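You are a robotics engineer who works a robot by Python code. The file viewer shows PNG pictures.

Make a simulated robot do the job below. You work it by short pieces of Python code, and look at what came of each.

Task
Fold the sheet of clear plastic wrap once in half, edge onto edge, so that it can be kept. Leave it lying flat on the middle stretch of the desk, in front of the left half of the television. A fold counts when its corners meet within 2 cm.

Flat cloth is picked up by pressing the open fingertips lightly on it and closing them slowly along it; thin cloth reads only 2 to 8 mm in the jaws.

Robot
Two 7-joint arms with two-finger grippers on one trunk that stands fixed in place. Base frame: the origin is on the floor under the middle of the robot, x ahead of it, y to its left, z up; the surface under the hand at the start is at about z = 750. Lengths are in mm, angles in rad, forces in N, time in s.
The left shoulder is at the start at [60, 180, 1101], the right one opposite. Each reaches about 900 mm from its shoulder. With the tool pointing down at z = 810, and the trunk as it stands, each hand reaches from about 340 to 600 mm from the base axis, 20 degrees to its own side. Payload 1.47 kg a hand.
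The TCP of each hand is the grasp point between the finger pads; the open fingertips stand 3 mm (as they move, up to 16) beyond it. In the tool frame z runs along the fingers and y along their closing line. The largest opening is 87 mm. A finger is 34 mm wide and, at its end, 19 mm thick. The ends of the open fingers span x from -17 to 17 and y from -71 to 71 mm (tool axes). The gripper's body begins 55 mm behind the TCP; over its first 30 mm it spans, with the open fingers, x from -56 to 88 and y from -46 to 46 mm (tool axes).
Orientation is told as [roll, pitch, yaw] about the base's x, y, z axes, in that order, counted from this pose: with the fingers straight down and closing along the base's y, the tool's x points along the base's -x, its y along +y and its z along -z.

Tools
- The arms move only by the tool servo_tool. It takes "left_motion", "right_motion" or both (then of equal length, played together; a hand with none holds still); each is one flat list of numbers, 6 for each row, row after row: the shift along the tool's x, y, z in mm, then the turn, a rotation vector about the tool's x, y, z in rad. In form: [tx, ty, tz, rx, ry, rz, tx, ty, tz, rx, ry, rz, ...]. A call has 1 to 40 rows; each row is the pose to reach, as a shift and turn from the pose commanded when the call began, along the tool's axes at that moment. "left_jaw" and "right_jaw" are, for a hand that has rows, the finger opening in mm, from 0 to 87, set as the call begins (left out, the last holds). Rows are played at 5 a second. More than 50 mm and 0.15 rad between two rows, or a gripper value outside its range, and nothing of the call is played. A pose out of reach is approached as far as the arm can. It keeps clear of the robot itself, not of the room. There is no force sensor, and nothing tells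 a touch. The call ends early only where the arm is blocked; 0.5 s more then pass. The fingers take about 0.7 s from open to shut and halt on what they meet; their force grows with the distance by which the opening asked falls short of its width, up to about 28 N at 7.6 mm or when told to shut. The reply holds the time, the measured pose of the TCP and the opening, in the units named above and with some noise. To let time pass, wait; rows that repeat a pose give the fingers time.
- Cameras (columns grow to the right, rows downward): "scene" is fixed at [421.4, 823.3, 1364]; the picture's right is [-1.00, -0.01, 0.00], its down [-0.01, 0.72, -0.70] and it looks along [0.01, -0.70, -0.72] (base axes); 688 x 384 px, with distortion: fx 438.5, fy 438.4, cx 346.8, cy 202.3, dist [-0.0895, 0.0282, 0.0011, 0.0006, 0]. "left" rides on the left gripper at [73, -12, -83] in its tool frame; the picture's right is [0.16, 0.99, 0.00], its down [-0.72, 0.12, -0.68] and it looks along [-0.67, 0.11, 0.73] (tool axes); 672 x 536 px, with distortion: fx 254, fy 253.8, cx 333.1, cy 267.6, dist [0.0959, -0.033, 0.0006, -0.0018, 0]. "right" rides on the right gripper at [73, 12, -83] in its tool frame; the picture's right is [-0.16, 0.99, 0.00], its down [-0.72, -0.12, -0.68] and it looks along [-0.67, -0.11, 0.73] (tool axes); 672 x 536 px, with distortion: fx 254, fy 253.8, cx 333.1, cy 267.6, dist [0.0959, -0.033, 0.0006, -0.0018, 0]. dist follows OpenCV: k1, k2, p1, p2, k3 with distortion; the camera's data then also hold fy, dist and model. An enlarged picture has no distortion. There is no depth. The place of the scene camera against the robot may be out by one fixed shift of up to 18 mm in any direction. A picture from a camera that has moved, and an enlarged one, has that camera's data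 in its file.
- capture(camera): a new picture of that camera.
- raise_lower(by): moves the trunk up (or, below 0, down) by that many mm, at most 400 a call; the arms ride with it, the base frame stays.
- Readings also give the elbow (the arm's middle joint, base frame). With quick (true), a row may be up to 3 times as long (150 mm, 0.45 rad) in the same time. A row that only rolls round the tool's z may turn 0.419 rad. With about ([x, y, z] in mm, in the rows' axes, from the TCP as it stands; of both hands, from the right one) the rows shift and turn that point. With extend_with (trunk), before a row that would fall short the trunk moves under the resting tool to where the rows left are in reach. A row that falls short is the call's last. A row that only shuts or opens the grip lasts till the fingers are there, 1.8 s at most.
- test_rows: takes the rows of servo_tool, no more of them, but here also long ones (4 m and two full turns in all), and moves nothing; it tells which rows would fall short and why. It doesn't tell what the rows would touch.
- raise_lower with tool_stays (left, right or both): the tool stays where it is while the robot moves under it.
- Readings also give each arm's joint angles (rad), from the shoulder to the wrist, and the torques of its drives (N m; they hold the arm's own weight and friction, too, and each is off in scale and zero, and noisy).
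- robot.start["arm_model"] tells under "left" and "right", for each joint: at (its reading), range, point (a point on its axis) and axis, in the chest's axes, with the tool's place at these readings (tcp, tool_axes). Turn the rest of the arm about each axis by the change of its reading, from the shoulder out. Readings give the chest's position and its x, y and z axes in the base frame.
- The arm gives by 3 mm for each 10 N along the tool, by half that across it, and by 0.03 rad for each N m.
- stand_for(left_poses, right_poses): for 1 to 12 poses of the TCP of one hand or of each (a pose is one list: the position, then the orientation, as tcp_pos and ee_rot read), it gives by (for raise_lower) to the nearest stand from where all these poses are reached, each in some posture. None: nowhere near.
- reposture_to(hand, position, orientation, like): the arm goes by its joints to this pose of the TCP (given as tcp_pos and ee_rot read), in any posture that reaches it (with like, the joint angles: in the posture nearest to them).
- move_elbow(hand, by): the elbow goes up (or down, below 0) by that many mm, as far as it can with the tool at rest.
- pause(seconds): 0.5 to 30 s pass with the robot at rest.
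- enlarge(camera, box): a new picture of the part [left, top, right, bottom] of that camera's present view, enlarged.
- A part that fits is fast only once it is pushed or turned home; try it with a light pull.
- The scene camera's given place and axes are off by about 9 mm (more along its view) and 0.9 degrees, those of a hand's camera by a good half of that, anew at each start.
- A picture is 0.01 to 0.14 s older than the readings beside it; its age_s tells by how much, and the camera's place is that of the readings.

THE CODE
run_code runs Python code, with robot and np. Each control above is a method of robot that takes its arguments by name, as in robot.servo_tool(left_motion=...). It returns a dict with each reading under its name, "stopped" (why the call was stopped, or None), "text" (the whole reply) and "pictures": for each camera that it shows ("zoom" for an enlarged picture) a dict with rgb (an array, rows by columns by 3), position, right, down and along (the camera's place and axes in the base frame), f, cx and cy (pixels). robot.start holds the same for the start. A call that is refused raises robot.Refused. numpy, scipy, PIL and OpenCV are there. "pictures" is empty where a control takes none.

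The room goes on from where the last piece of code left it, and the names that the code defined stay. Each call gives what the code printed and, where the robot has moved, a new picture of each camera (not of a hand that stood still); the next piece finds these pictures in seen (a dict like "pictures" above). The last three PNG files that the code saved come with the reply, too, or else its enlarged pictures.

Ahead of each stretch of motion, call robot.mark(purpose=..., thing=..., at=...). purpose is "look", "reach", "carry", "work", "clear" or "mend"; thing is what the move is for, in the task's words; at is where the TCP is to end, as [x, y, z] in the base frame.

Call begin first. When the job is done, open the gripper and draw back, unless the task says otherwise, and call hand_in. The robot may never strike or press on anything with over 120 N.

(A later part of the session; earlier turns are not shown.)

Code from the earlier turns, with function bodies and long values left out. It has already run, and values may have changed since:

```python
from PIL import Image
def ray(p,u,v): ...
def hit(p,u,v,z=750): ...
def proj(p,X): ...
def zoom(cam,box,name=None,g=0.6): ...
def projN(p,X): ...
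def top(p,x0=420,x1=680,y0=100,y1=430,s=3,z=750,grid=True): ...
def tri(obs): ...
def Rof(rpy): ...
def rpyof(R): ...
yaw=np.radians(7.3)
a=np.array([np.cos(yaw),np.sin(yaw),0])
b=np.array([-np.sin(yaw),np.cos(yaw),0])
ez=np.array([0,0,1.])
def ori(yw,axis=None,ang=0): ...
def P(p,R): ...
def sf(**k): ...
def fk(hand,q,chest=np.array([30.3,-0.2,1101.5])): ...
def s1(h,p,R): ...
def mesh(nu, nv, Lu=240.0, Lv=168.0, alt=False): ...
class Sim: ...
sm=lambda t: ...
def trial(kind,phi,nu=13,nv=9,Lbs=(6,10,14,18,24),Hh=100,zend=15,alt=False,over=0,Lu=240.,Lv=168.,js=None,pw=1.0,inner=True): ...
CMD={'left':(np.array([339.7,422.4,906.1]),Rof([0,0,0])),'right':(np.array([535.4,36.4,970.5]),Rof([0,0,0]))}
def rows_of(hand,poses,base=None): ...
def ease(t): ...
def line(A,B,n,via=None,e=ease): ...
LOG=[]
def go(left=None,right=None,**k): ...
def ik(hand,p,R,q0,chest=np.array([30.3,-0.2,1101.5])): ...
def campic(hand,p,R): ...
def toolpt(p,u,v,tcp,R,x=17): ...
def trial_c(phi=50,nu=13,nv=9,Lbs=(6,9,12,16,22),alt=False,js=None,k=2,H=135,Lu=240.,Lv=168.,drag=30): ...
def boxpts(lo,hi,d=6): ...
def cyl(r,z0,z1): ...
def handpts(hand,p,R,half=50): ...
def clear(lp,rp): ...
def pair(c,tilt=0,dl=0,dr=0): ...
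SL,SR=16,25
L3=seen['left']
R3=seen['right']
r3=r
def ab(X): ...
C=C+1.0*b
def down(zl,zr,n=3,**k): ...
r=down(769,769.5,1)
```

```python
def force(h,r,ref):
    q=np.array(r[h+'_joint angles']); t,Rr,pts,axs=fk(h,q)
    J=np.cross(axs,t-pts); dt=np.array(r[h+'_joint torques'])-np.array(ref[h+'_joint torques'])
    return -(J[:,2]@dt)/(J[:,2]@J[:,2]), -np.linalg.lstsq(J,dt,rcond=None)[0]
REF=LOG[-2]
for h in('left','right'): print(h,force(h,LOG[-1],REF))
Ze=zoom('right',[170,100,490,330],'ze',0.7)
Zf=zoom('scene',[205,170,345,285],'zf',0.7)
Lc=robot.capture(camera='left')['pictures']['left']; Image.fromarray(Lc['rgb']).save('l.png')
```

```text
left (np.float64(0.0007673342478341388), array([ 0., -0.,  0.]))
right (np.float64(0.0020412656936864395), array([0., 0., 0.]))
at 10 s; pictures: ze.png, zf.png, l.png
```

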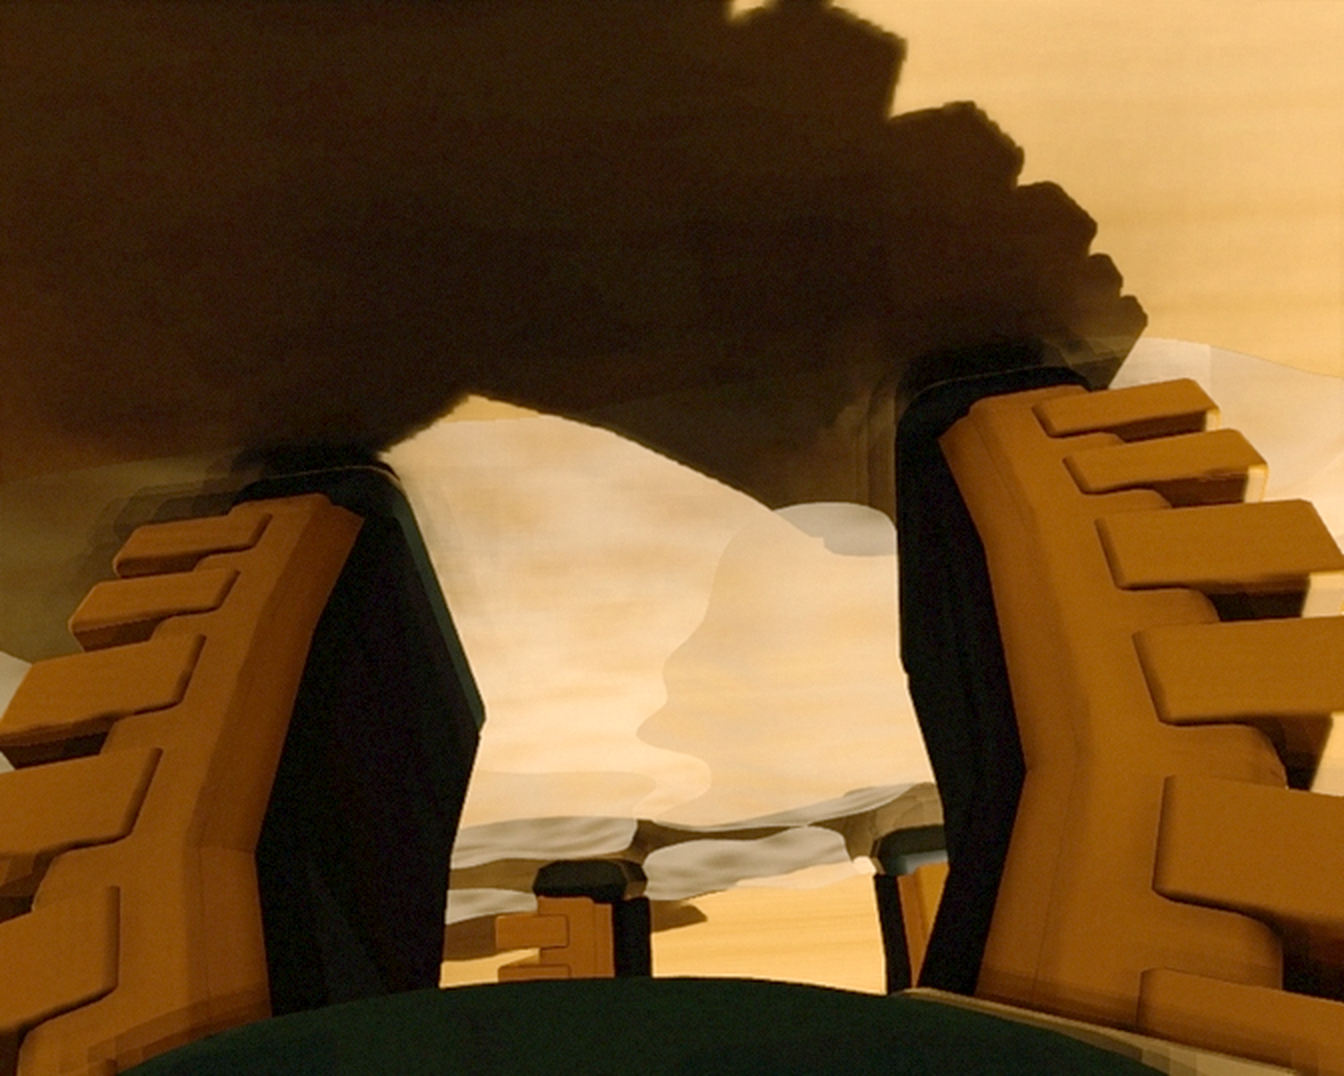

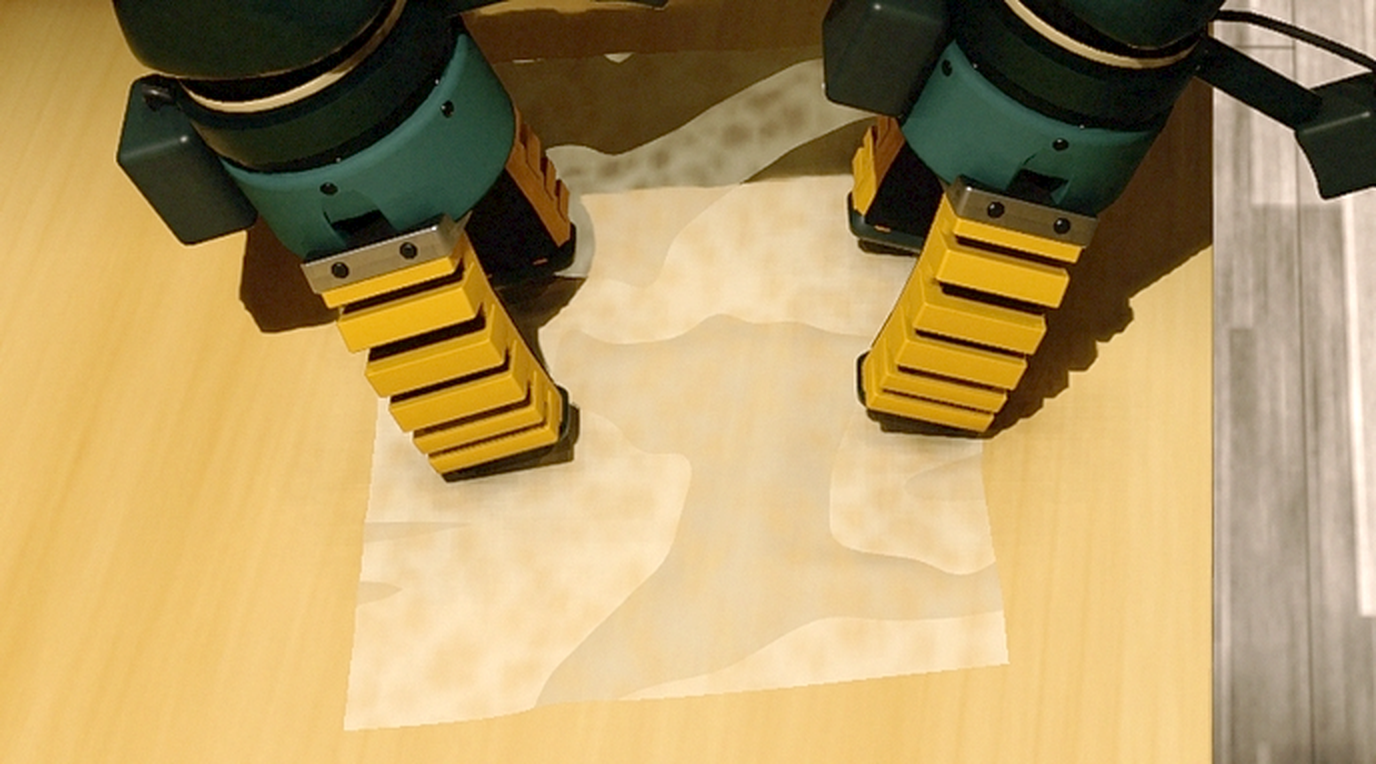

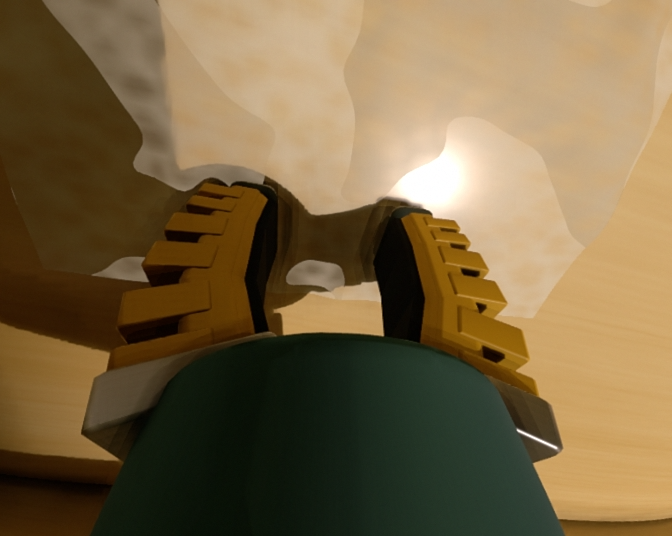

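```python
def fz(r): 
    o=[1000*force(h,r,REF)[0] for h in('left','right')]; print('Fz',np.array(o)); return o
robot.mark(purpose='work',thing='sheet of clear plastic wrap',at=[float(v) for v in pair(C+18*ez)[0][0]])
r=down(767.7,768.9,1); f=fz(r)
r=down(767.7,768.9,1,left_jaw=35,right_jaw=35); f=fz(r)
Ze=zoom('right',[170,100,490,330],'ze',0.7)
Lc=robot.capture(camera='left')['pictures']['left']; Image.fromarray(Lc['rgb']).save('l.png')
```

```text
left cmd [600.4 274.6 767.7] meas [600.2 274.4 768.3] rot [0.001, 0.28, 0.128] w 46.0 tq [-6.98, -22.61, 3.75, -4.94, 0.03, 0.03, 0.09]
right cmd [481.4 259.4 768.9] meas [481.  257.6 769.9] rot [-0.001, -0.433, 0.128] w 46.0 tq [-5.34, -22.77, -3.69, -3.76, -0.23, -0.13, -0.27]
t 9.9 stopped None chest [29.5, -0.5, 1099.0]
Fz [2.6 1.8]
left cmd [600.4 274.6 767.7] meas [599.7 274.5 768.5] rot [0.0, 0.277, 0.124] w 36.8 tq [-5.69, -22.57, 3.28, -3.78, -0.1, 0.13, 0.17]
right cmd [481.4 259.4 768.9] meas [481.6 259.7 769.8] rot [0.001, -0.435, 0.128] w 35.5 tq [-5.94, -21.95, -3.61, -4.08, -0.16, -0.21, -0.2]
t 10.7 stopped None chest [29.4, -0.6, 1099.0]
Fz [4.1 2.5]
at 11 s; pictures: scene, right, left, ze.png, l.png
```

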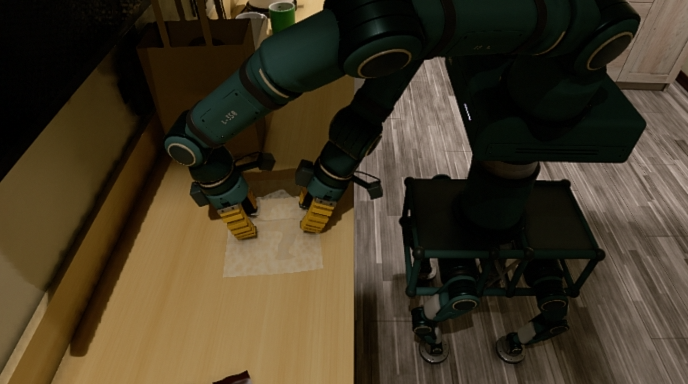

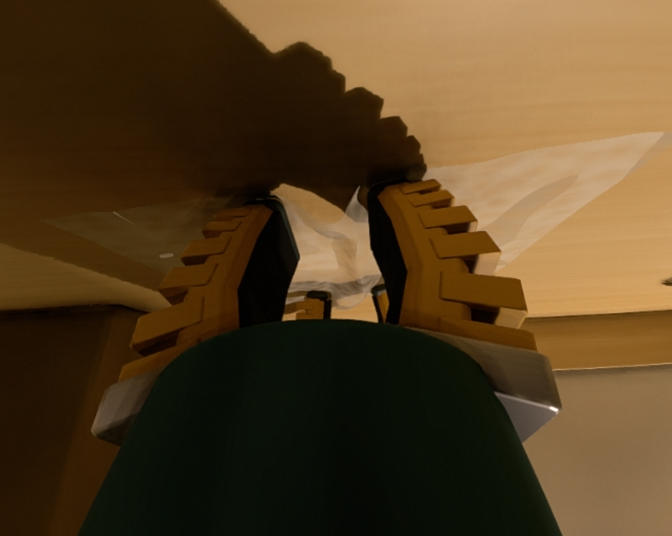

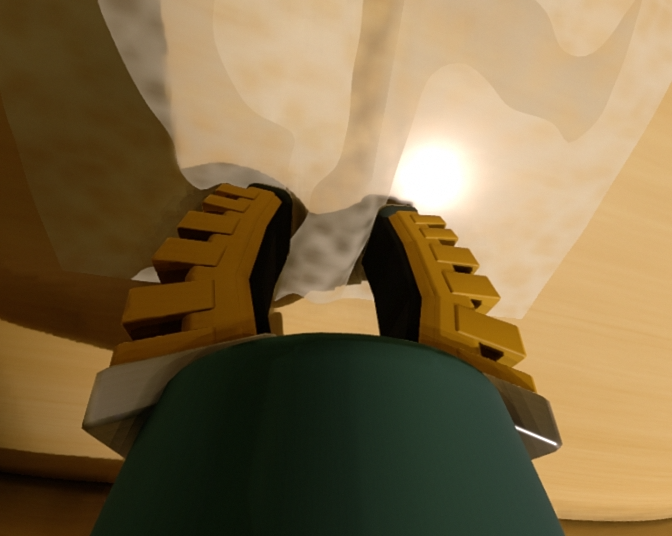

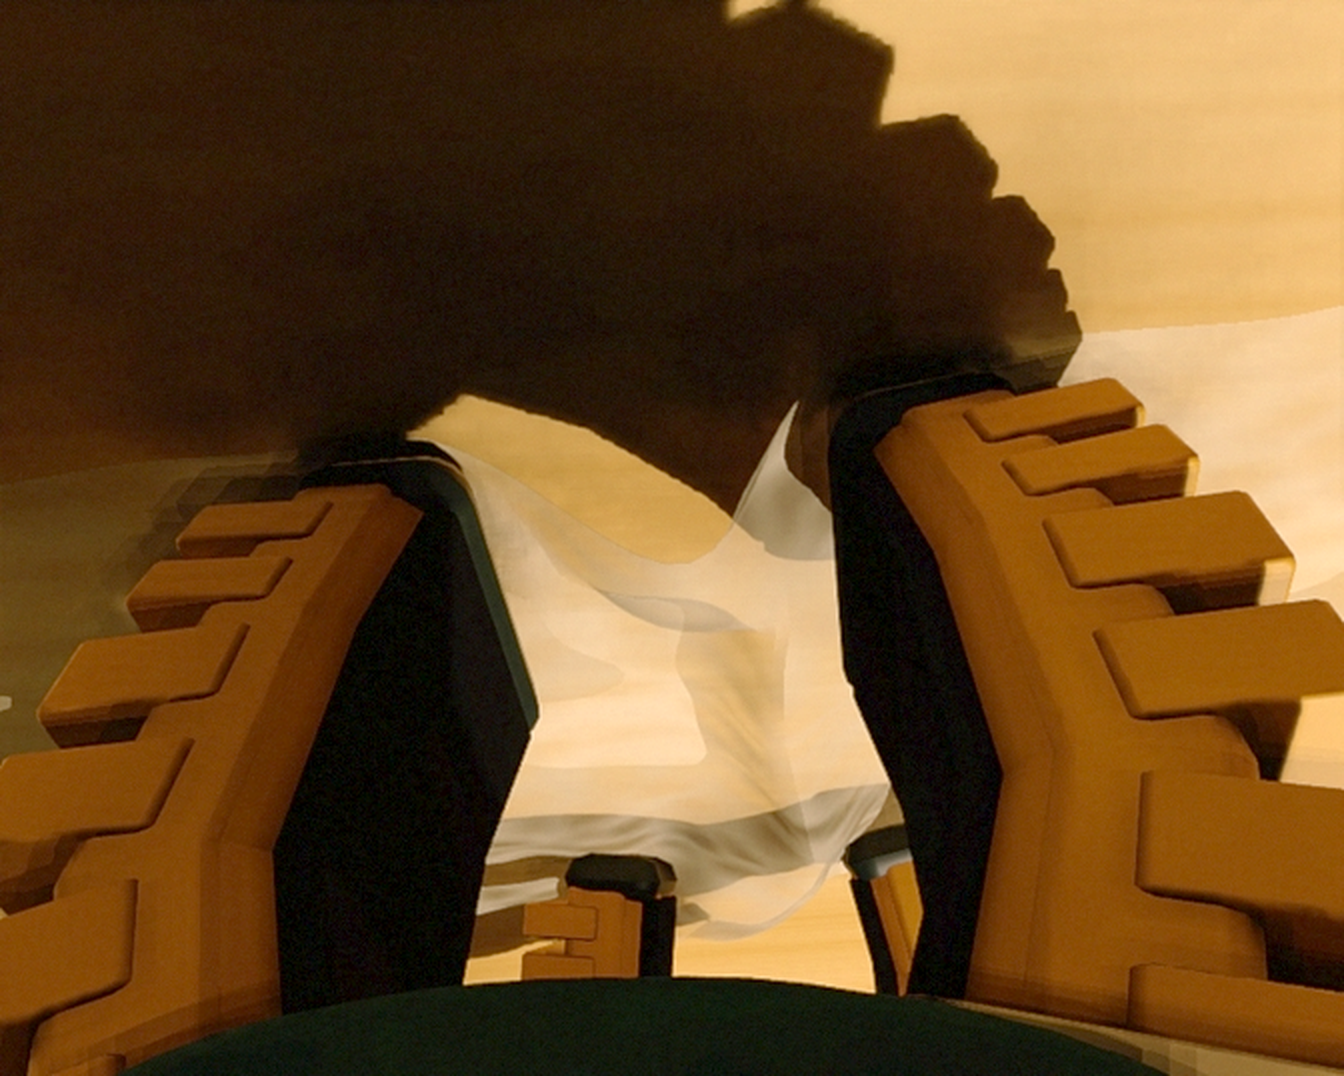

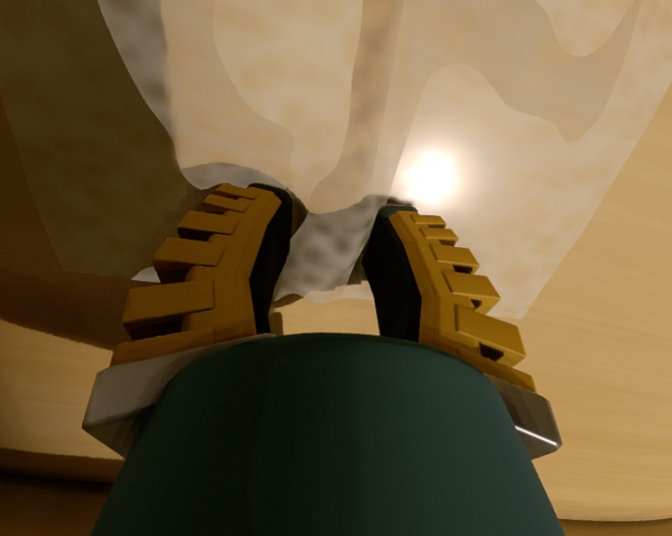

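```python
zl,zr=767.7,768.9
for w in (25,15):
    r=down(zl,zr,1,left_jaw=w,right_jaw=w); f=fz(r)
    if f[0]>6: zl+=0.3*(f[0]-4.5)
    if f[1]>6: zr+=0.3*(f[1]-4.5)
Ze=zoom('right',[170,100,490,330],'ze',0.7)
Zf=zoom('scene',[205,170,345,285],'zf',0.7)
```

```text
left cmd [600.4 274.6 767.7] meas [599.7 274.1 768.3] rot [-0.002, 0.278, 0.124] w 25.5 tq [-6.36, -22.42, 3.6, -4.03, 0.08, 0.07, 0.14]
right cmd [481.4 259.4 768.9] meas [481.7 259.6 769.6] rot [0.001, -0.435, 0.128] w 26.6 tq [-6.0, -22.0, -3.46, -3.99, -0.17, -0.18, -0.23]
t 11.6 stopped None chest [29.3, -0.6, 1099.0]
Fz [3.6 2.6]
left cmd [600.4 274.6 767.7] meas [599.5 274.3 767.5] rot [-0.002, 0.277, 0.124] w 16.7 tq [-6.35, -22.82, 4.44, -4.28, 0.1, 0.14, 0.16]
right cmd [481.4 259.4 768.9] meas [481.2 258.7 769.5] rot [0.001, -0.435, 0.128] w 16.3 tq [-5.26, -22.71, -3.6, -4.02, -0.21, -0.2, -0.25]
t 12.6 stopped None chest [29.4, -0.5, 1099.0]
Fz [2.5 1.8]
at 13 s; pictures: scene, right, left, ze.png, zf.png
```

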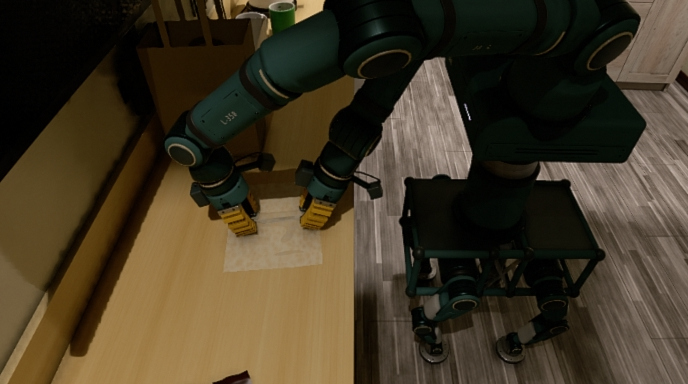

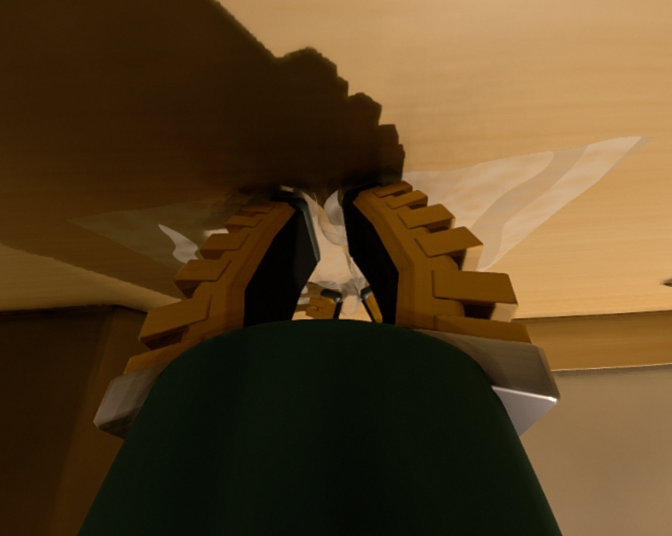

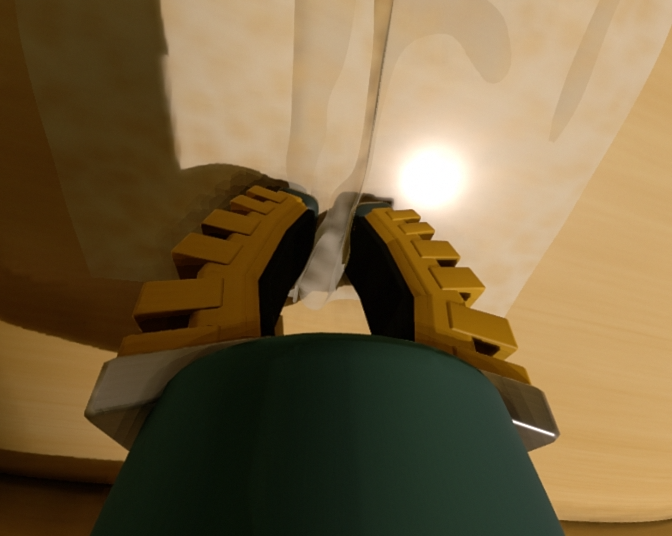

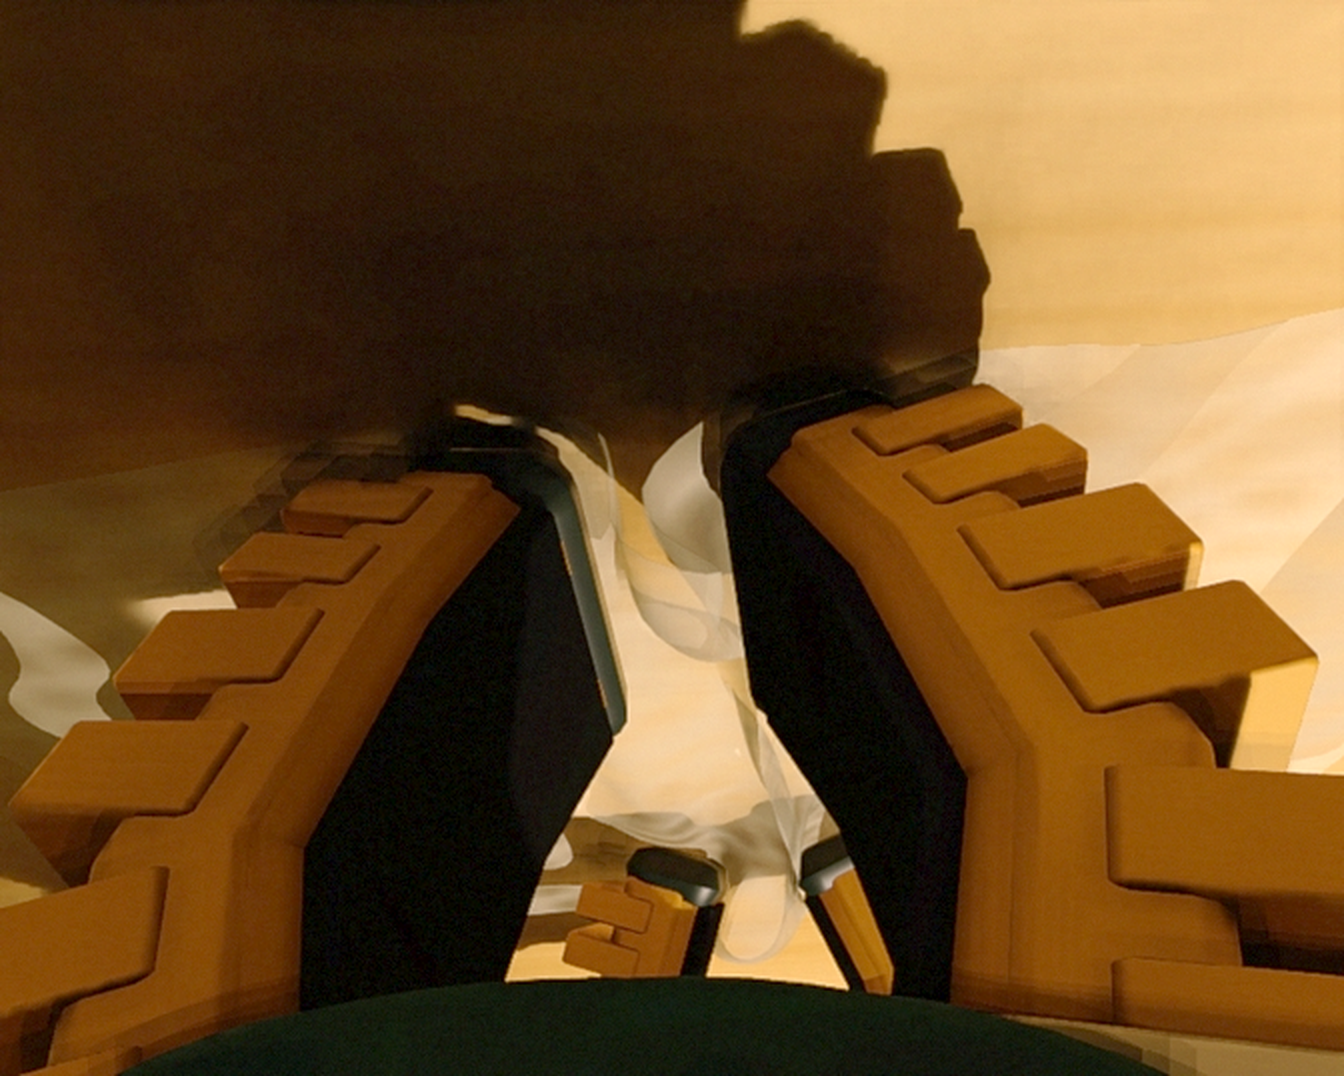

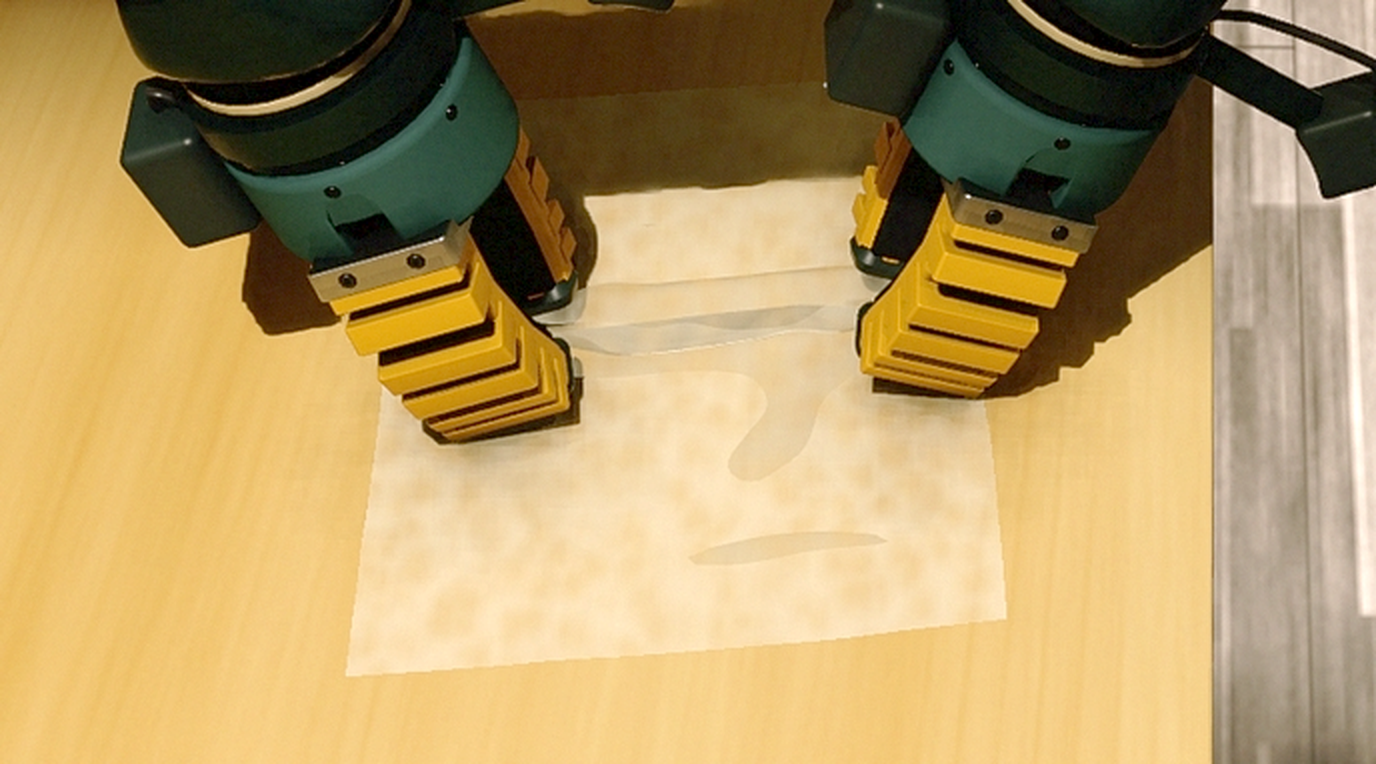

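```python
zl-=0.4; zr-=0.4
r=down(zl,zr,1,left_jaw=7,right_jaw=7); f=fz(r)
r=down(zl,zr,1,left_jaw=0,right_jaw=0); f=fz(r)
Ze=zoom('right',[170,100,490,330],'ze',0.7)
Zf=zoom('scene',[205,170,345,285],'zf',0.7)
```

```text
left cmd [600.4 274.6 767.3] meas [599.3 274.1 767.2] rot [0.001, 0.275, 0.125] w 5.5 tq [-6.92, -23.65, 4.36, -4.76, 0.03, 0.0, 0.19]
right cmd [481.4 259.4 768.5] meas [482.6 259.8 770.6] rot [0.001, -0.435, 0.128] w 8.4 tq [-5.54, -21.98, -3.6, -3.98, -0.19, -0.23, -0.24]
t 13.4 stopped None chest [29.4, -0.6, 1099.0]
Fz [0.8 2.7]
left cmd [600.4 274.6 767.3] meas [599.4 274.1 767.2] rot [0.001, 0.275, 0.125] w 5.5 tq [-6.38, -23.35, 3.86, -4.28, 0.14, 0.1, 0.17]
right cmd [481.4 259.4 768.5] meas [482.6 259.8 770.6] rot [0.001, -0.435, 0.128] w 8.4 tq [-5.51, -22.29, -3.37, -3.87, -0.19, -0.17, -0.22]
t 18.6 stopped None chest [29.4, -0.6, 1099.0]
Fz [2.  2.5]
at 19 s; pictures: scene, right, left, ze.png, zf.png
```

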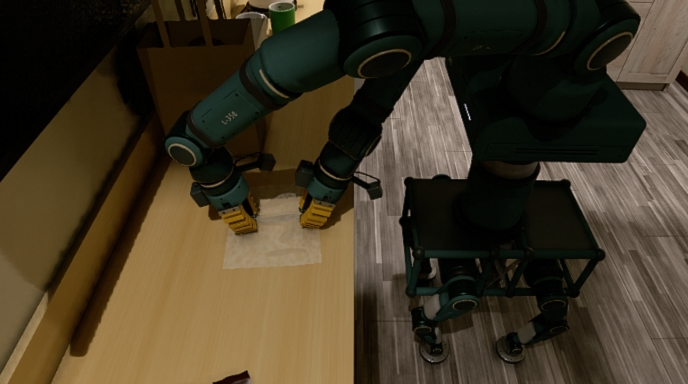

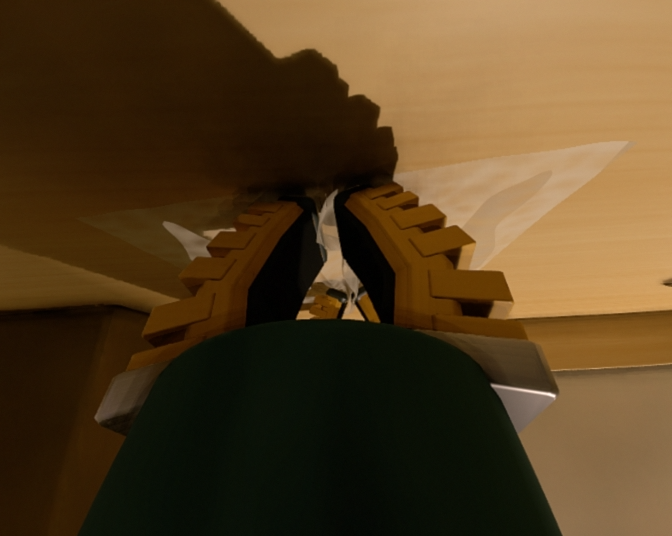

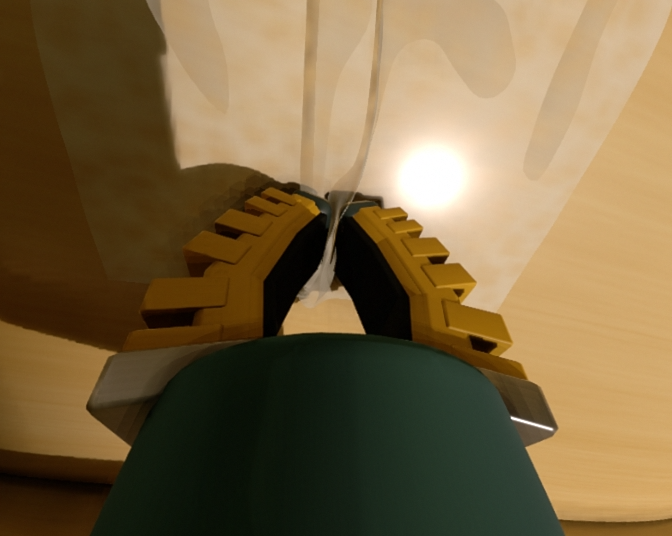

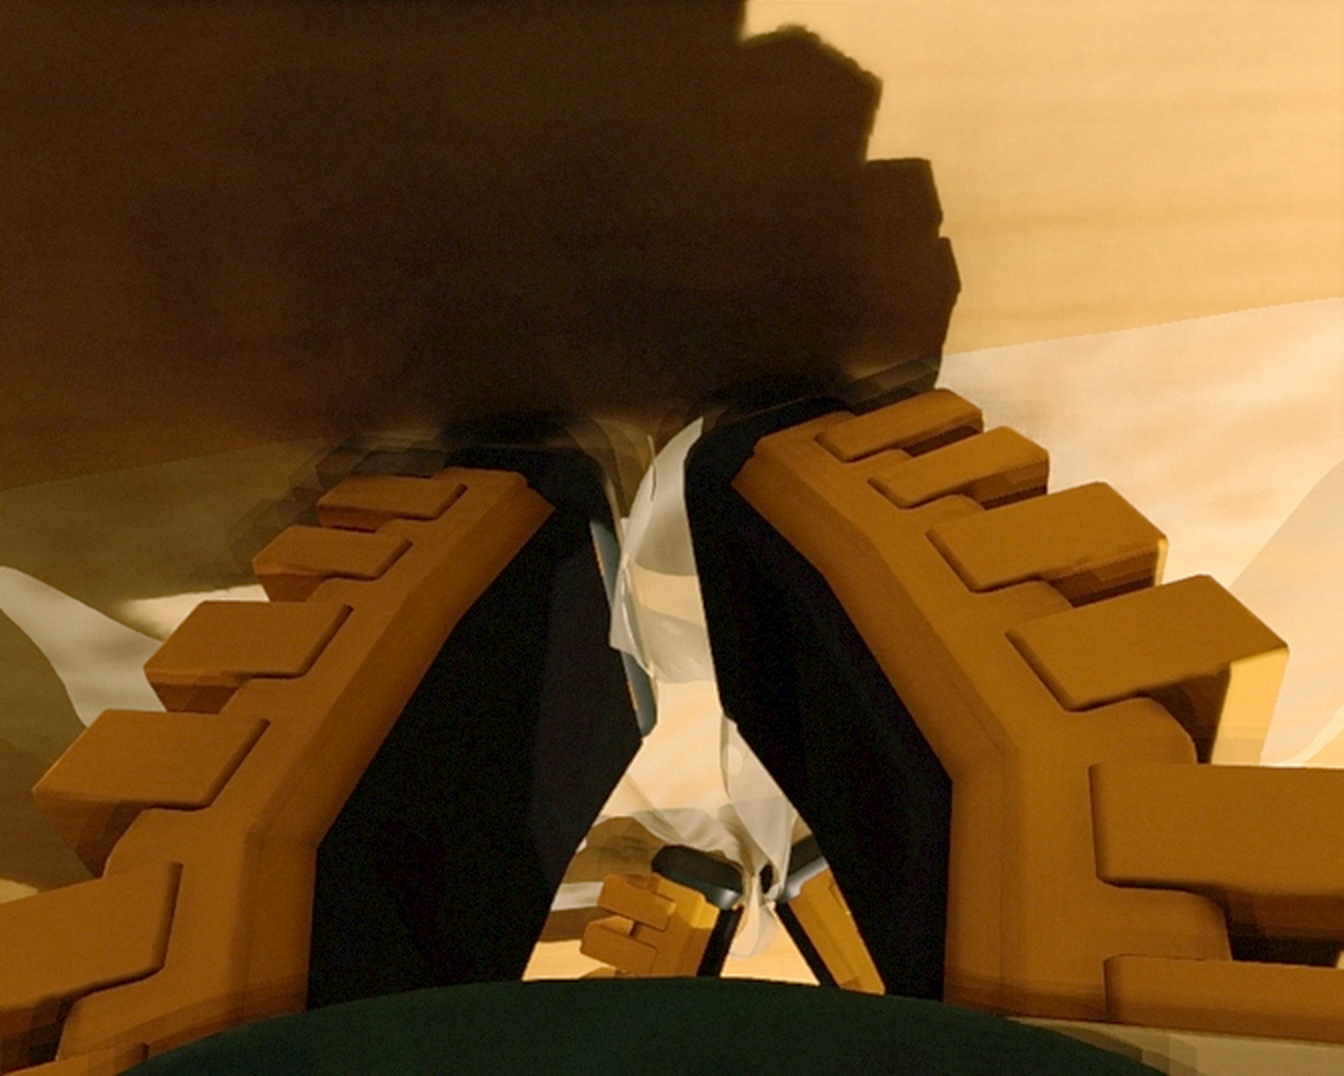

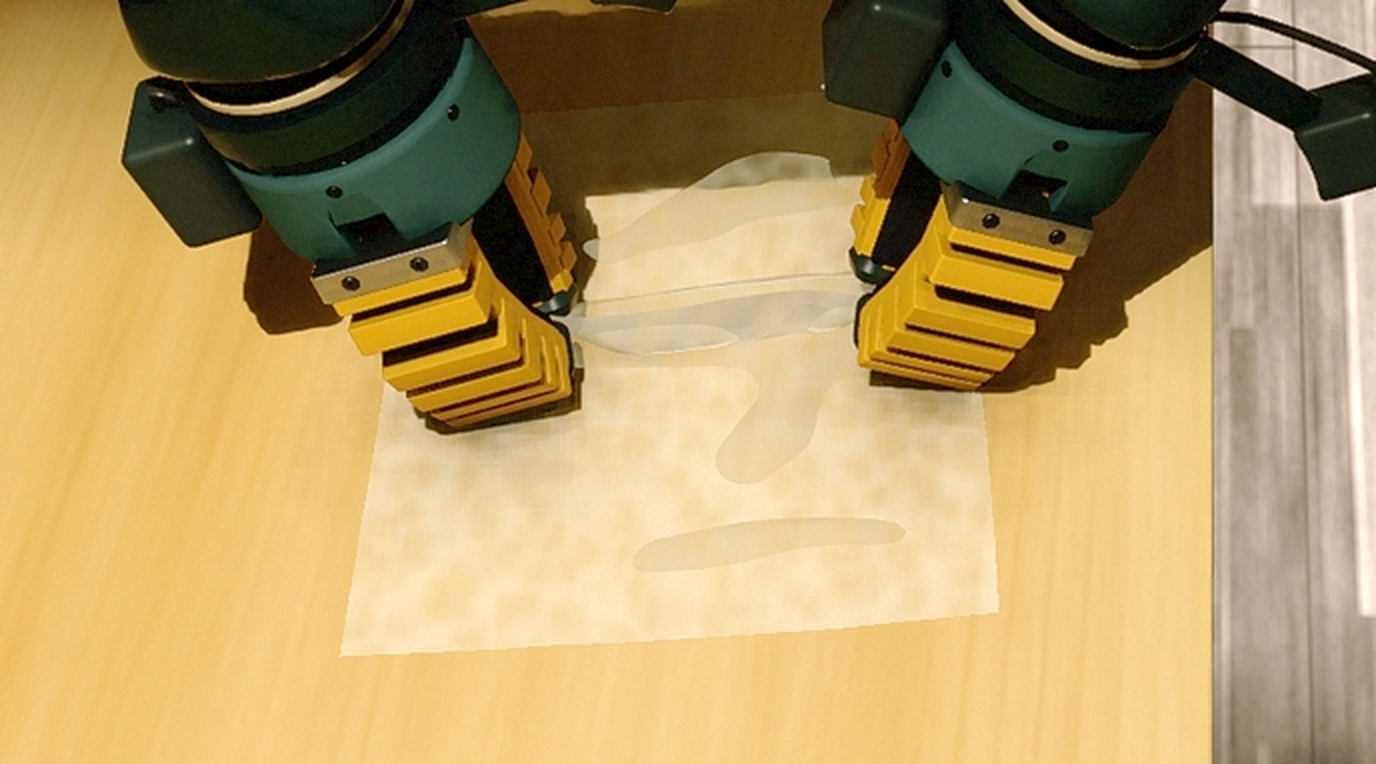

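```python
L4=seen['left'];R4=seen['right']
print('left cam', [ab(hit(L4,u,v)) for u,v in [(107,278),(70,170),(31,5),(500,308),(585,170),(668,35),(333,215)]])
print('right cam',[ab(hit(R4,u,v)) for u,v in [(80,217),(632,141),(520,236),(325,195)]])
def pairpath(fn,n):
    ps=[pair(*fn(ease(k/n))) for k in range(1,n+1)]; return [p[0] for p in ps],[p[1] for p in ps]
DL,DR=-1.0,1.0
z0=768.3-750
def lift(t): return (C+b*115*t**1.8+ez*(z0+118*(1-(1-t)**1.4)),0,DL,DR)
ll,lr=pairpath(lift,14)
def lay(t): return (C+b*(115-105*t)+ez*(z0+118-(118-12)*t**1.15),32*t,DL,DR)
l2,l2r=pairpath(lay,14)
print(clear(ll+l2,lr+l2r).min(0))
print(robot.test_rows(left_motion=rows_of('left',ll+l2),right_motion=rows_of('right',lr+l2r))['text'])
```

```text
left cam [array([  91. , -105.4,    0. ]), array([  41.4, -107.4,    0. ]), array([  -9.6, -106.5,    0. ]), array([ 84.7, 101.2,   0. ]), array([ 10.2, 104. ,   0. ]), array([-38.4, 109.5,   0. ]), array([43.7, -1.4,  0. ])]
right cam [array([-86.7, -95.5,   0. ]), array([-82.9, 101.3,   0. ]), array([-20.7,  98.4,   0. ]), array([-80.7,  -0.1,   0. ])]
[ 23.8  42.1 137.2 737.6 737.8]
every row is in reach
at 19 s; pictures: scene
```

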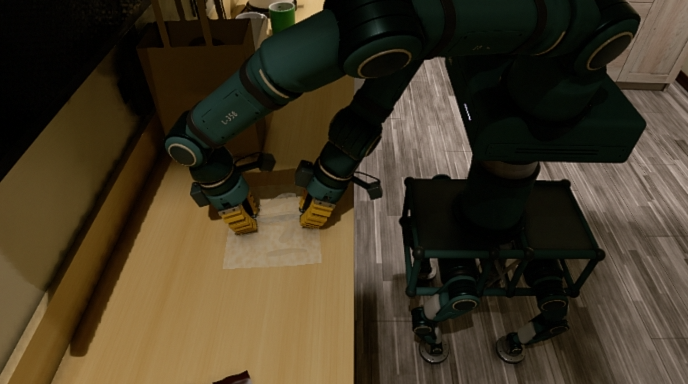

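```python
robot.mark(purpose='work',thing='sheet of clear plastic wrap',at=[float(v) for v in ll[-1][0]])
r=go(left=ll[:5],right=lr[:5])
Zf=zoom('scene',[205,160,345,275],'zf',0.7)
```

```text
left cmd [598.9 286.4 811.2] meas [598.6 288.1 811.6] rot [0.0, 0.283, 0.129] w 5.5 tq [-7.01, -24.96, 4.39, -4.52, 0.14, 0.25, 0.22]
right cmd [479.9 271.1 813.2] meas [479.7 270.5 814.5] rot [0.0, -0.435, 0.126] w 0.2 tq [-5.91, -23.25, -4.01, -4.78, -0.26, -0.36, -0.22]
t 20.3 stopped None chest [29.5, -0.5, 1099.0]
at 21 s; pictures: scene, right, left, zf.png
```

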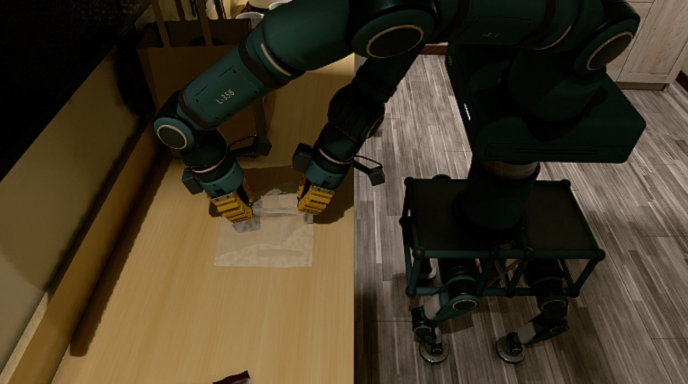

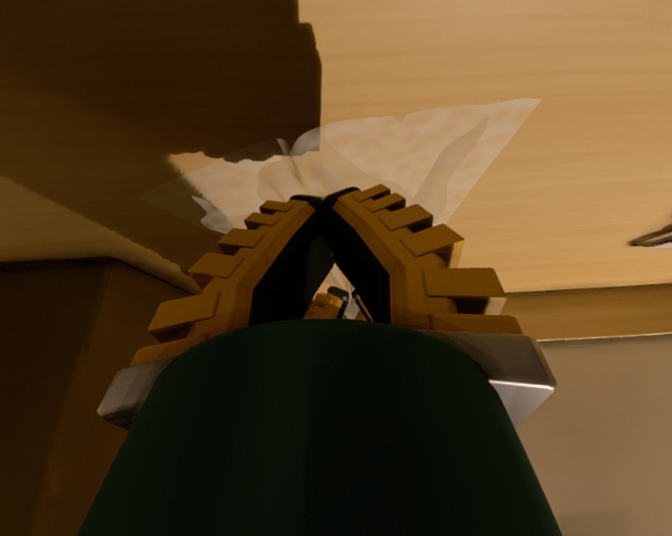

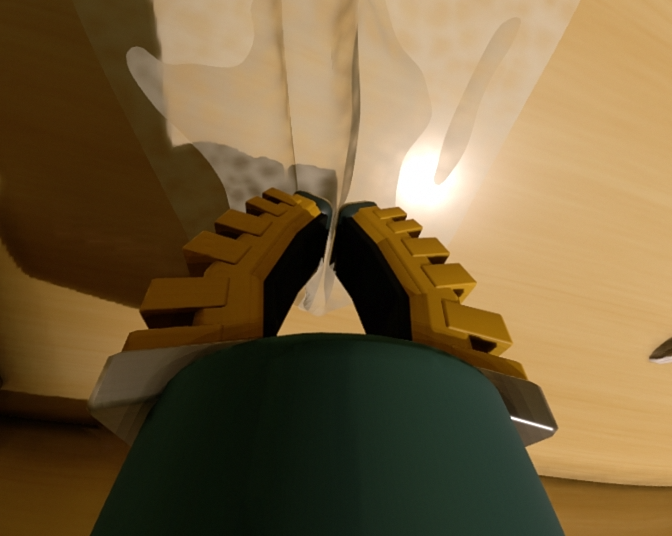

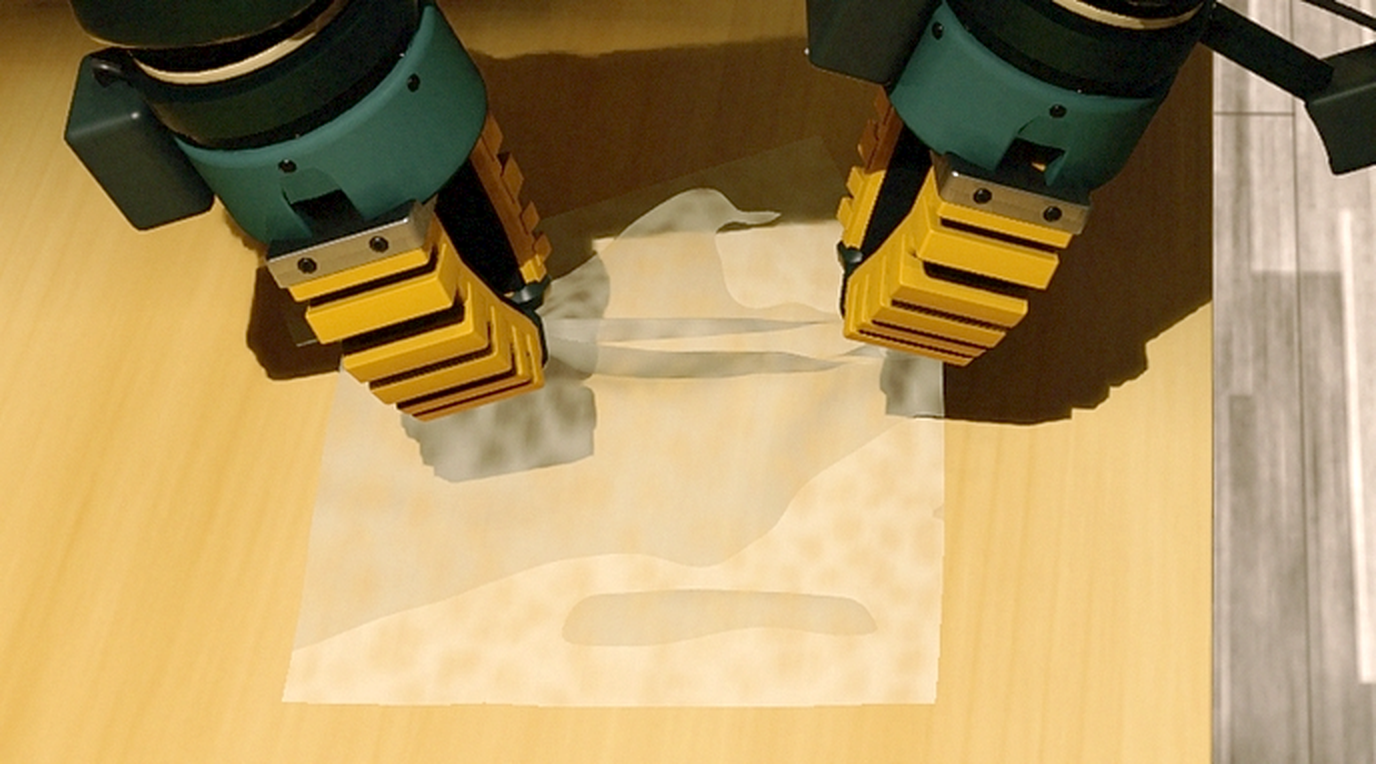

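```python
L5=seen['left'];R5=seen['right'];r5=r
Ze=zoom('right',[130,60,560,300],'ze',0.7)
Zg=zoom('left',[200,120,470,336],'zg',0.7)
print('right cam',[ab(hit(R5,u,v)) for u,v in [(141,198),(541,98),(450,220),(320,126),(250,145)]])
print([ab(hit(Zf,u/2,v/2)-[23,13,0]) for u,v in [(283,702),(936,703),(818,138)]])
```

```text
right cam [array([ -43.3, -105.5,    0. ]), array([-64.6, 109.9,   0. ]), array([31.7, 98. ,  0. ]), array([-72.5,  10.8,   0. ]), array([-68.7, -25.5,   0. ])]
[array([105.4,  89.6,   0. ]), array([-63.5, 109.3,   0. ]), array([ -39.4, -110.4,    0. ])]
at 21 s; pictures: ze.png, zg.png
```

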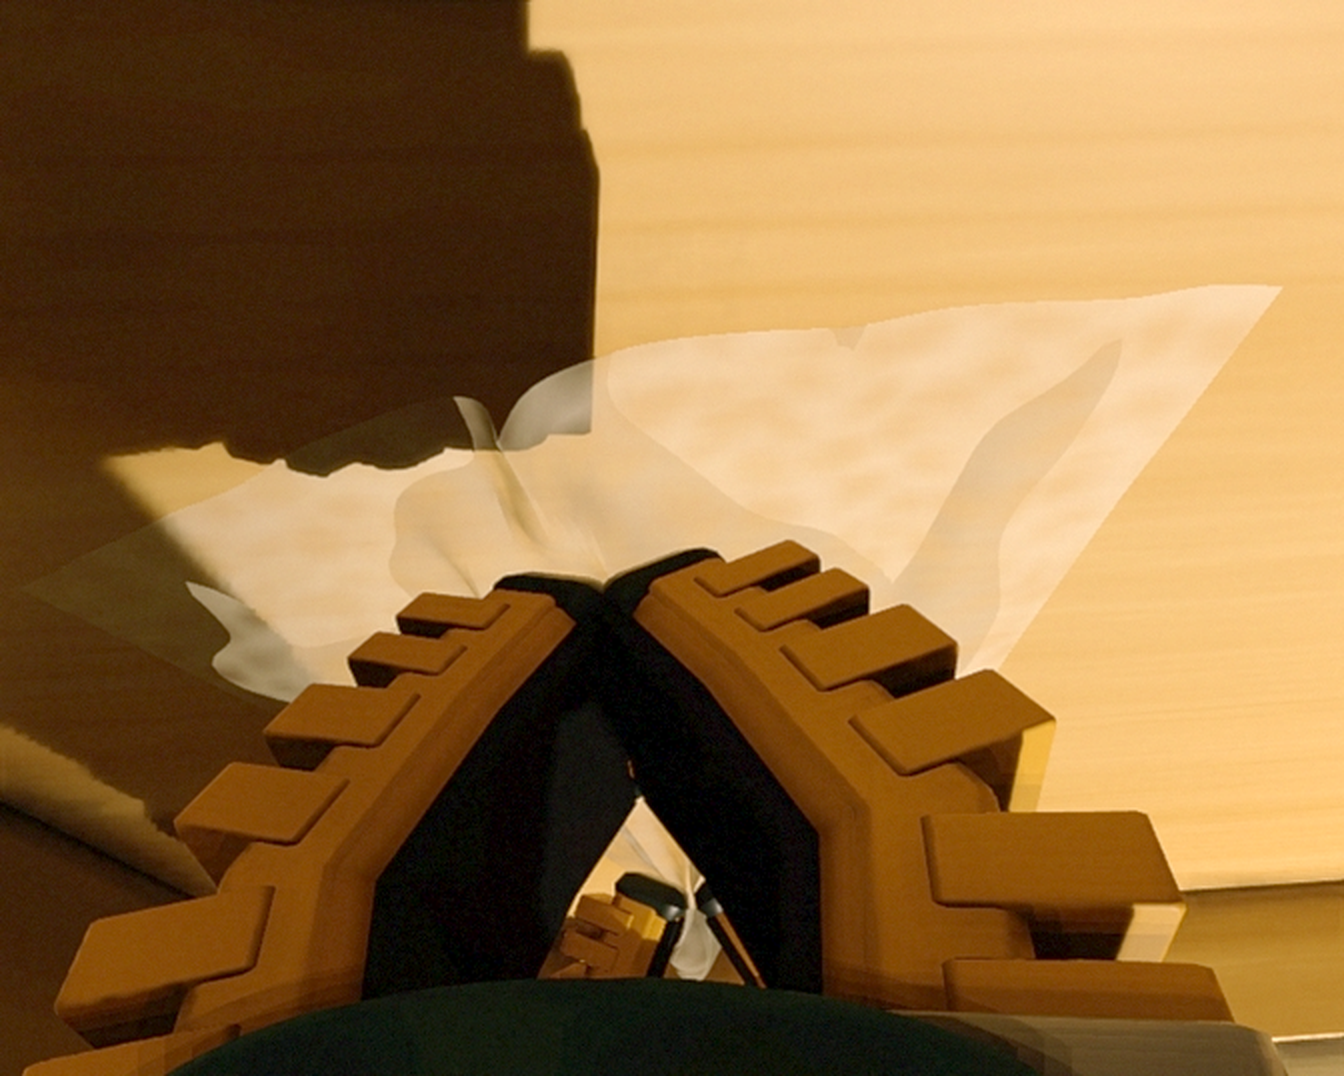

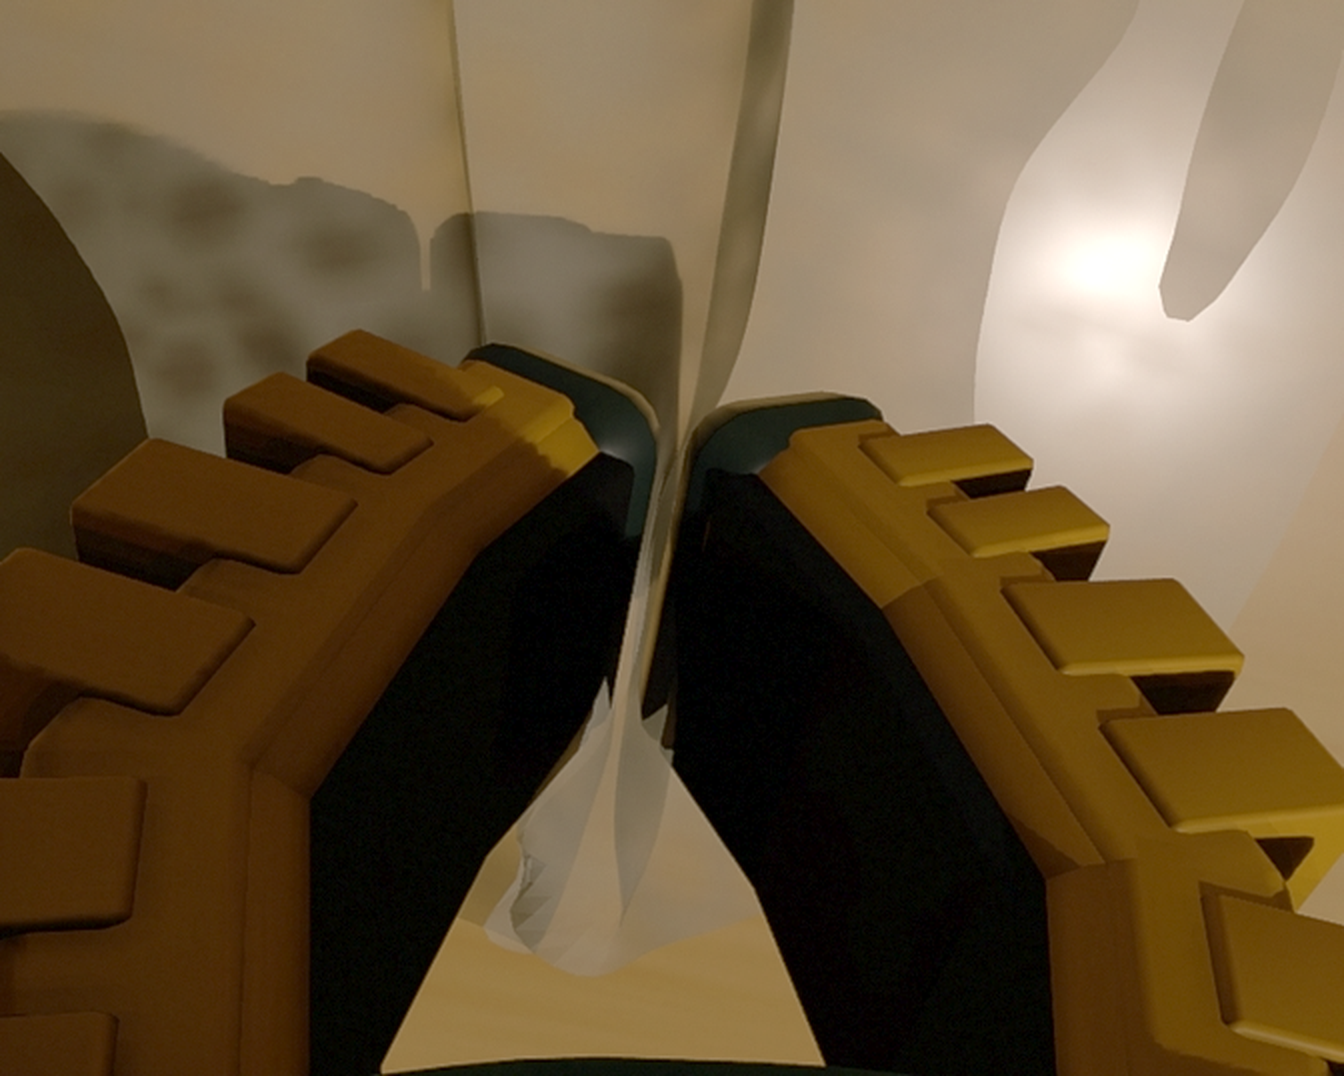

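```python
ER=np.array([ab(hit(Ze,u/2,v/2,750.5)) for u,v in [(22,588),(160,517),(260,478),(360,415),(420,400),(455,397)]])
EL=np.array([ab(hit(Ze,u/2,v/2,750.5)) for u,v in [(1282,286),(1000,303),(850,326),(680,338),(595,358),(540,380)]])
for E in (ER,EL):
    print(np.c_[E[:,:2],np.r_[0,np.cumsum(np.linalg.norm(np.diff(E[:,:2],axis=0),axis=1))]])
print('apex',[ab(hit(Ze,250,223.5,z)) for z in (750,758,765)])
Image.fromarray(np.hstack([top(Ze,s=2.2),top(L5,s=2.2)])).save('t1.png')
gr=(C-42*a+0.5*b+np.array([0,0,18.]),ori(yaw,b,-SR))
print(clear([CMD['left']],[gr]))
```

```text
[[ -45.4 -106.1    0. ]
 [ -56.9  -69.3   38.5]
 [ -61.5  -48.    60.4]
 [ -70.1  -26.4   83.6]
 [ -70.9  -16.5   93.6]
 [ -70.4  -11.1   99. ]]
[[-64.8 110.    0. ]
 [-70.1  69.5  40.8]
 [-70.6  48.3  62. ]
 [-73.5  23.8  86.7]
 [-72.7  11.1  99.4]
 [-70.7   2.3 108.5]]
apex [array([-59.2,  -7.4,   0. ]), array([-66.5,  -5.2,   8. ]), array([-73. ,  -3.3,  15. ])]
[[ 27.2 148.4 144.9 793.1 748.1]]
at 21 s; pictures: t1.png
```

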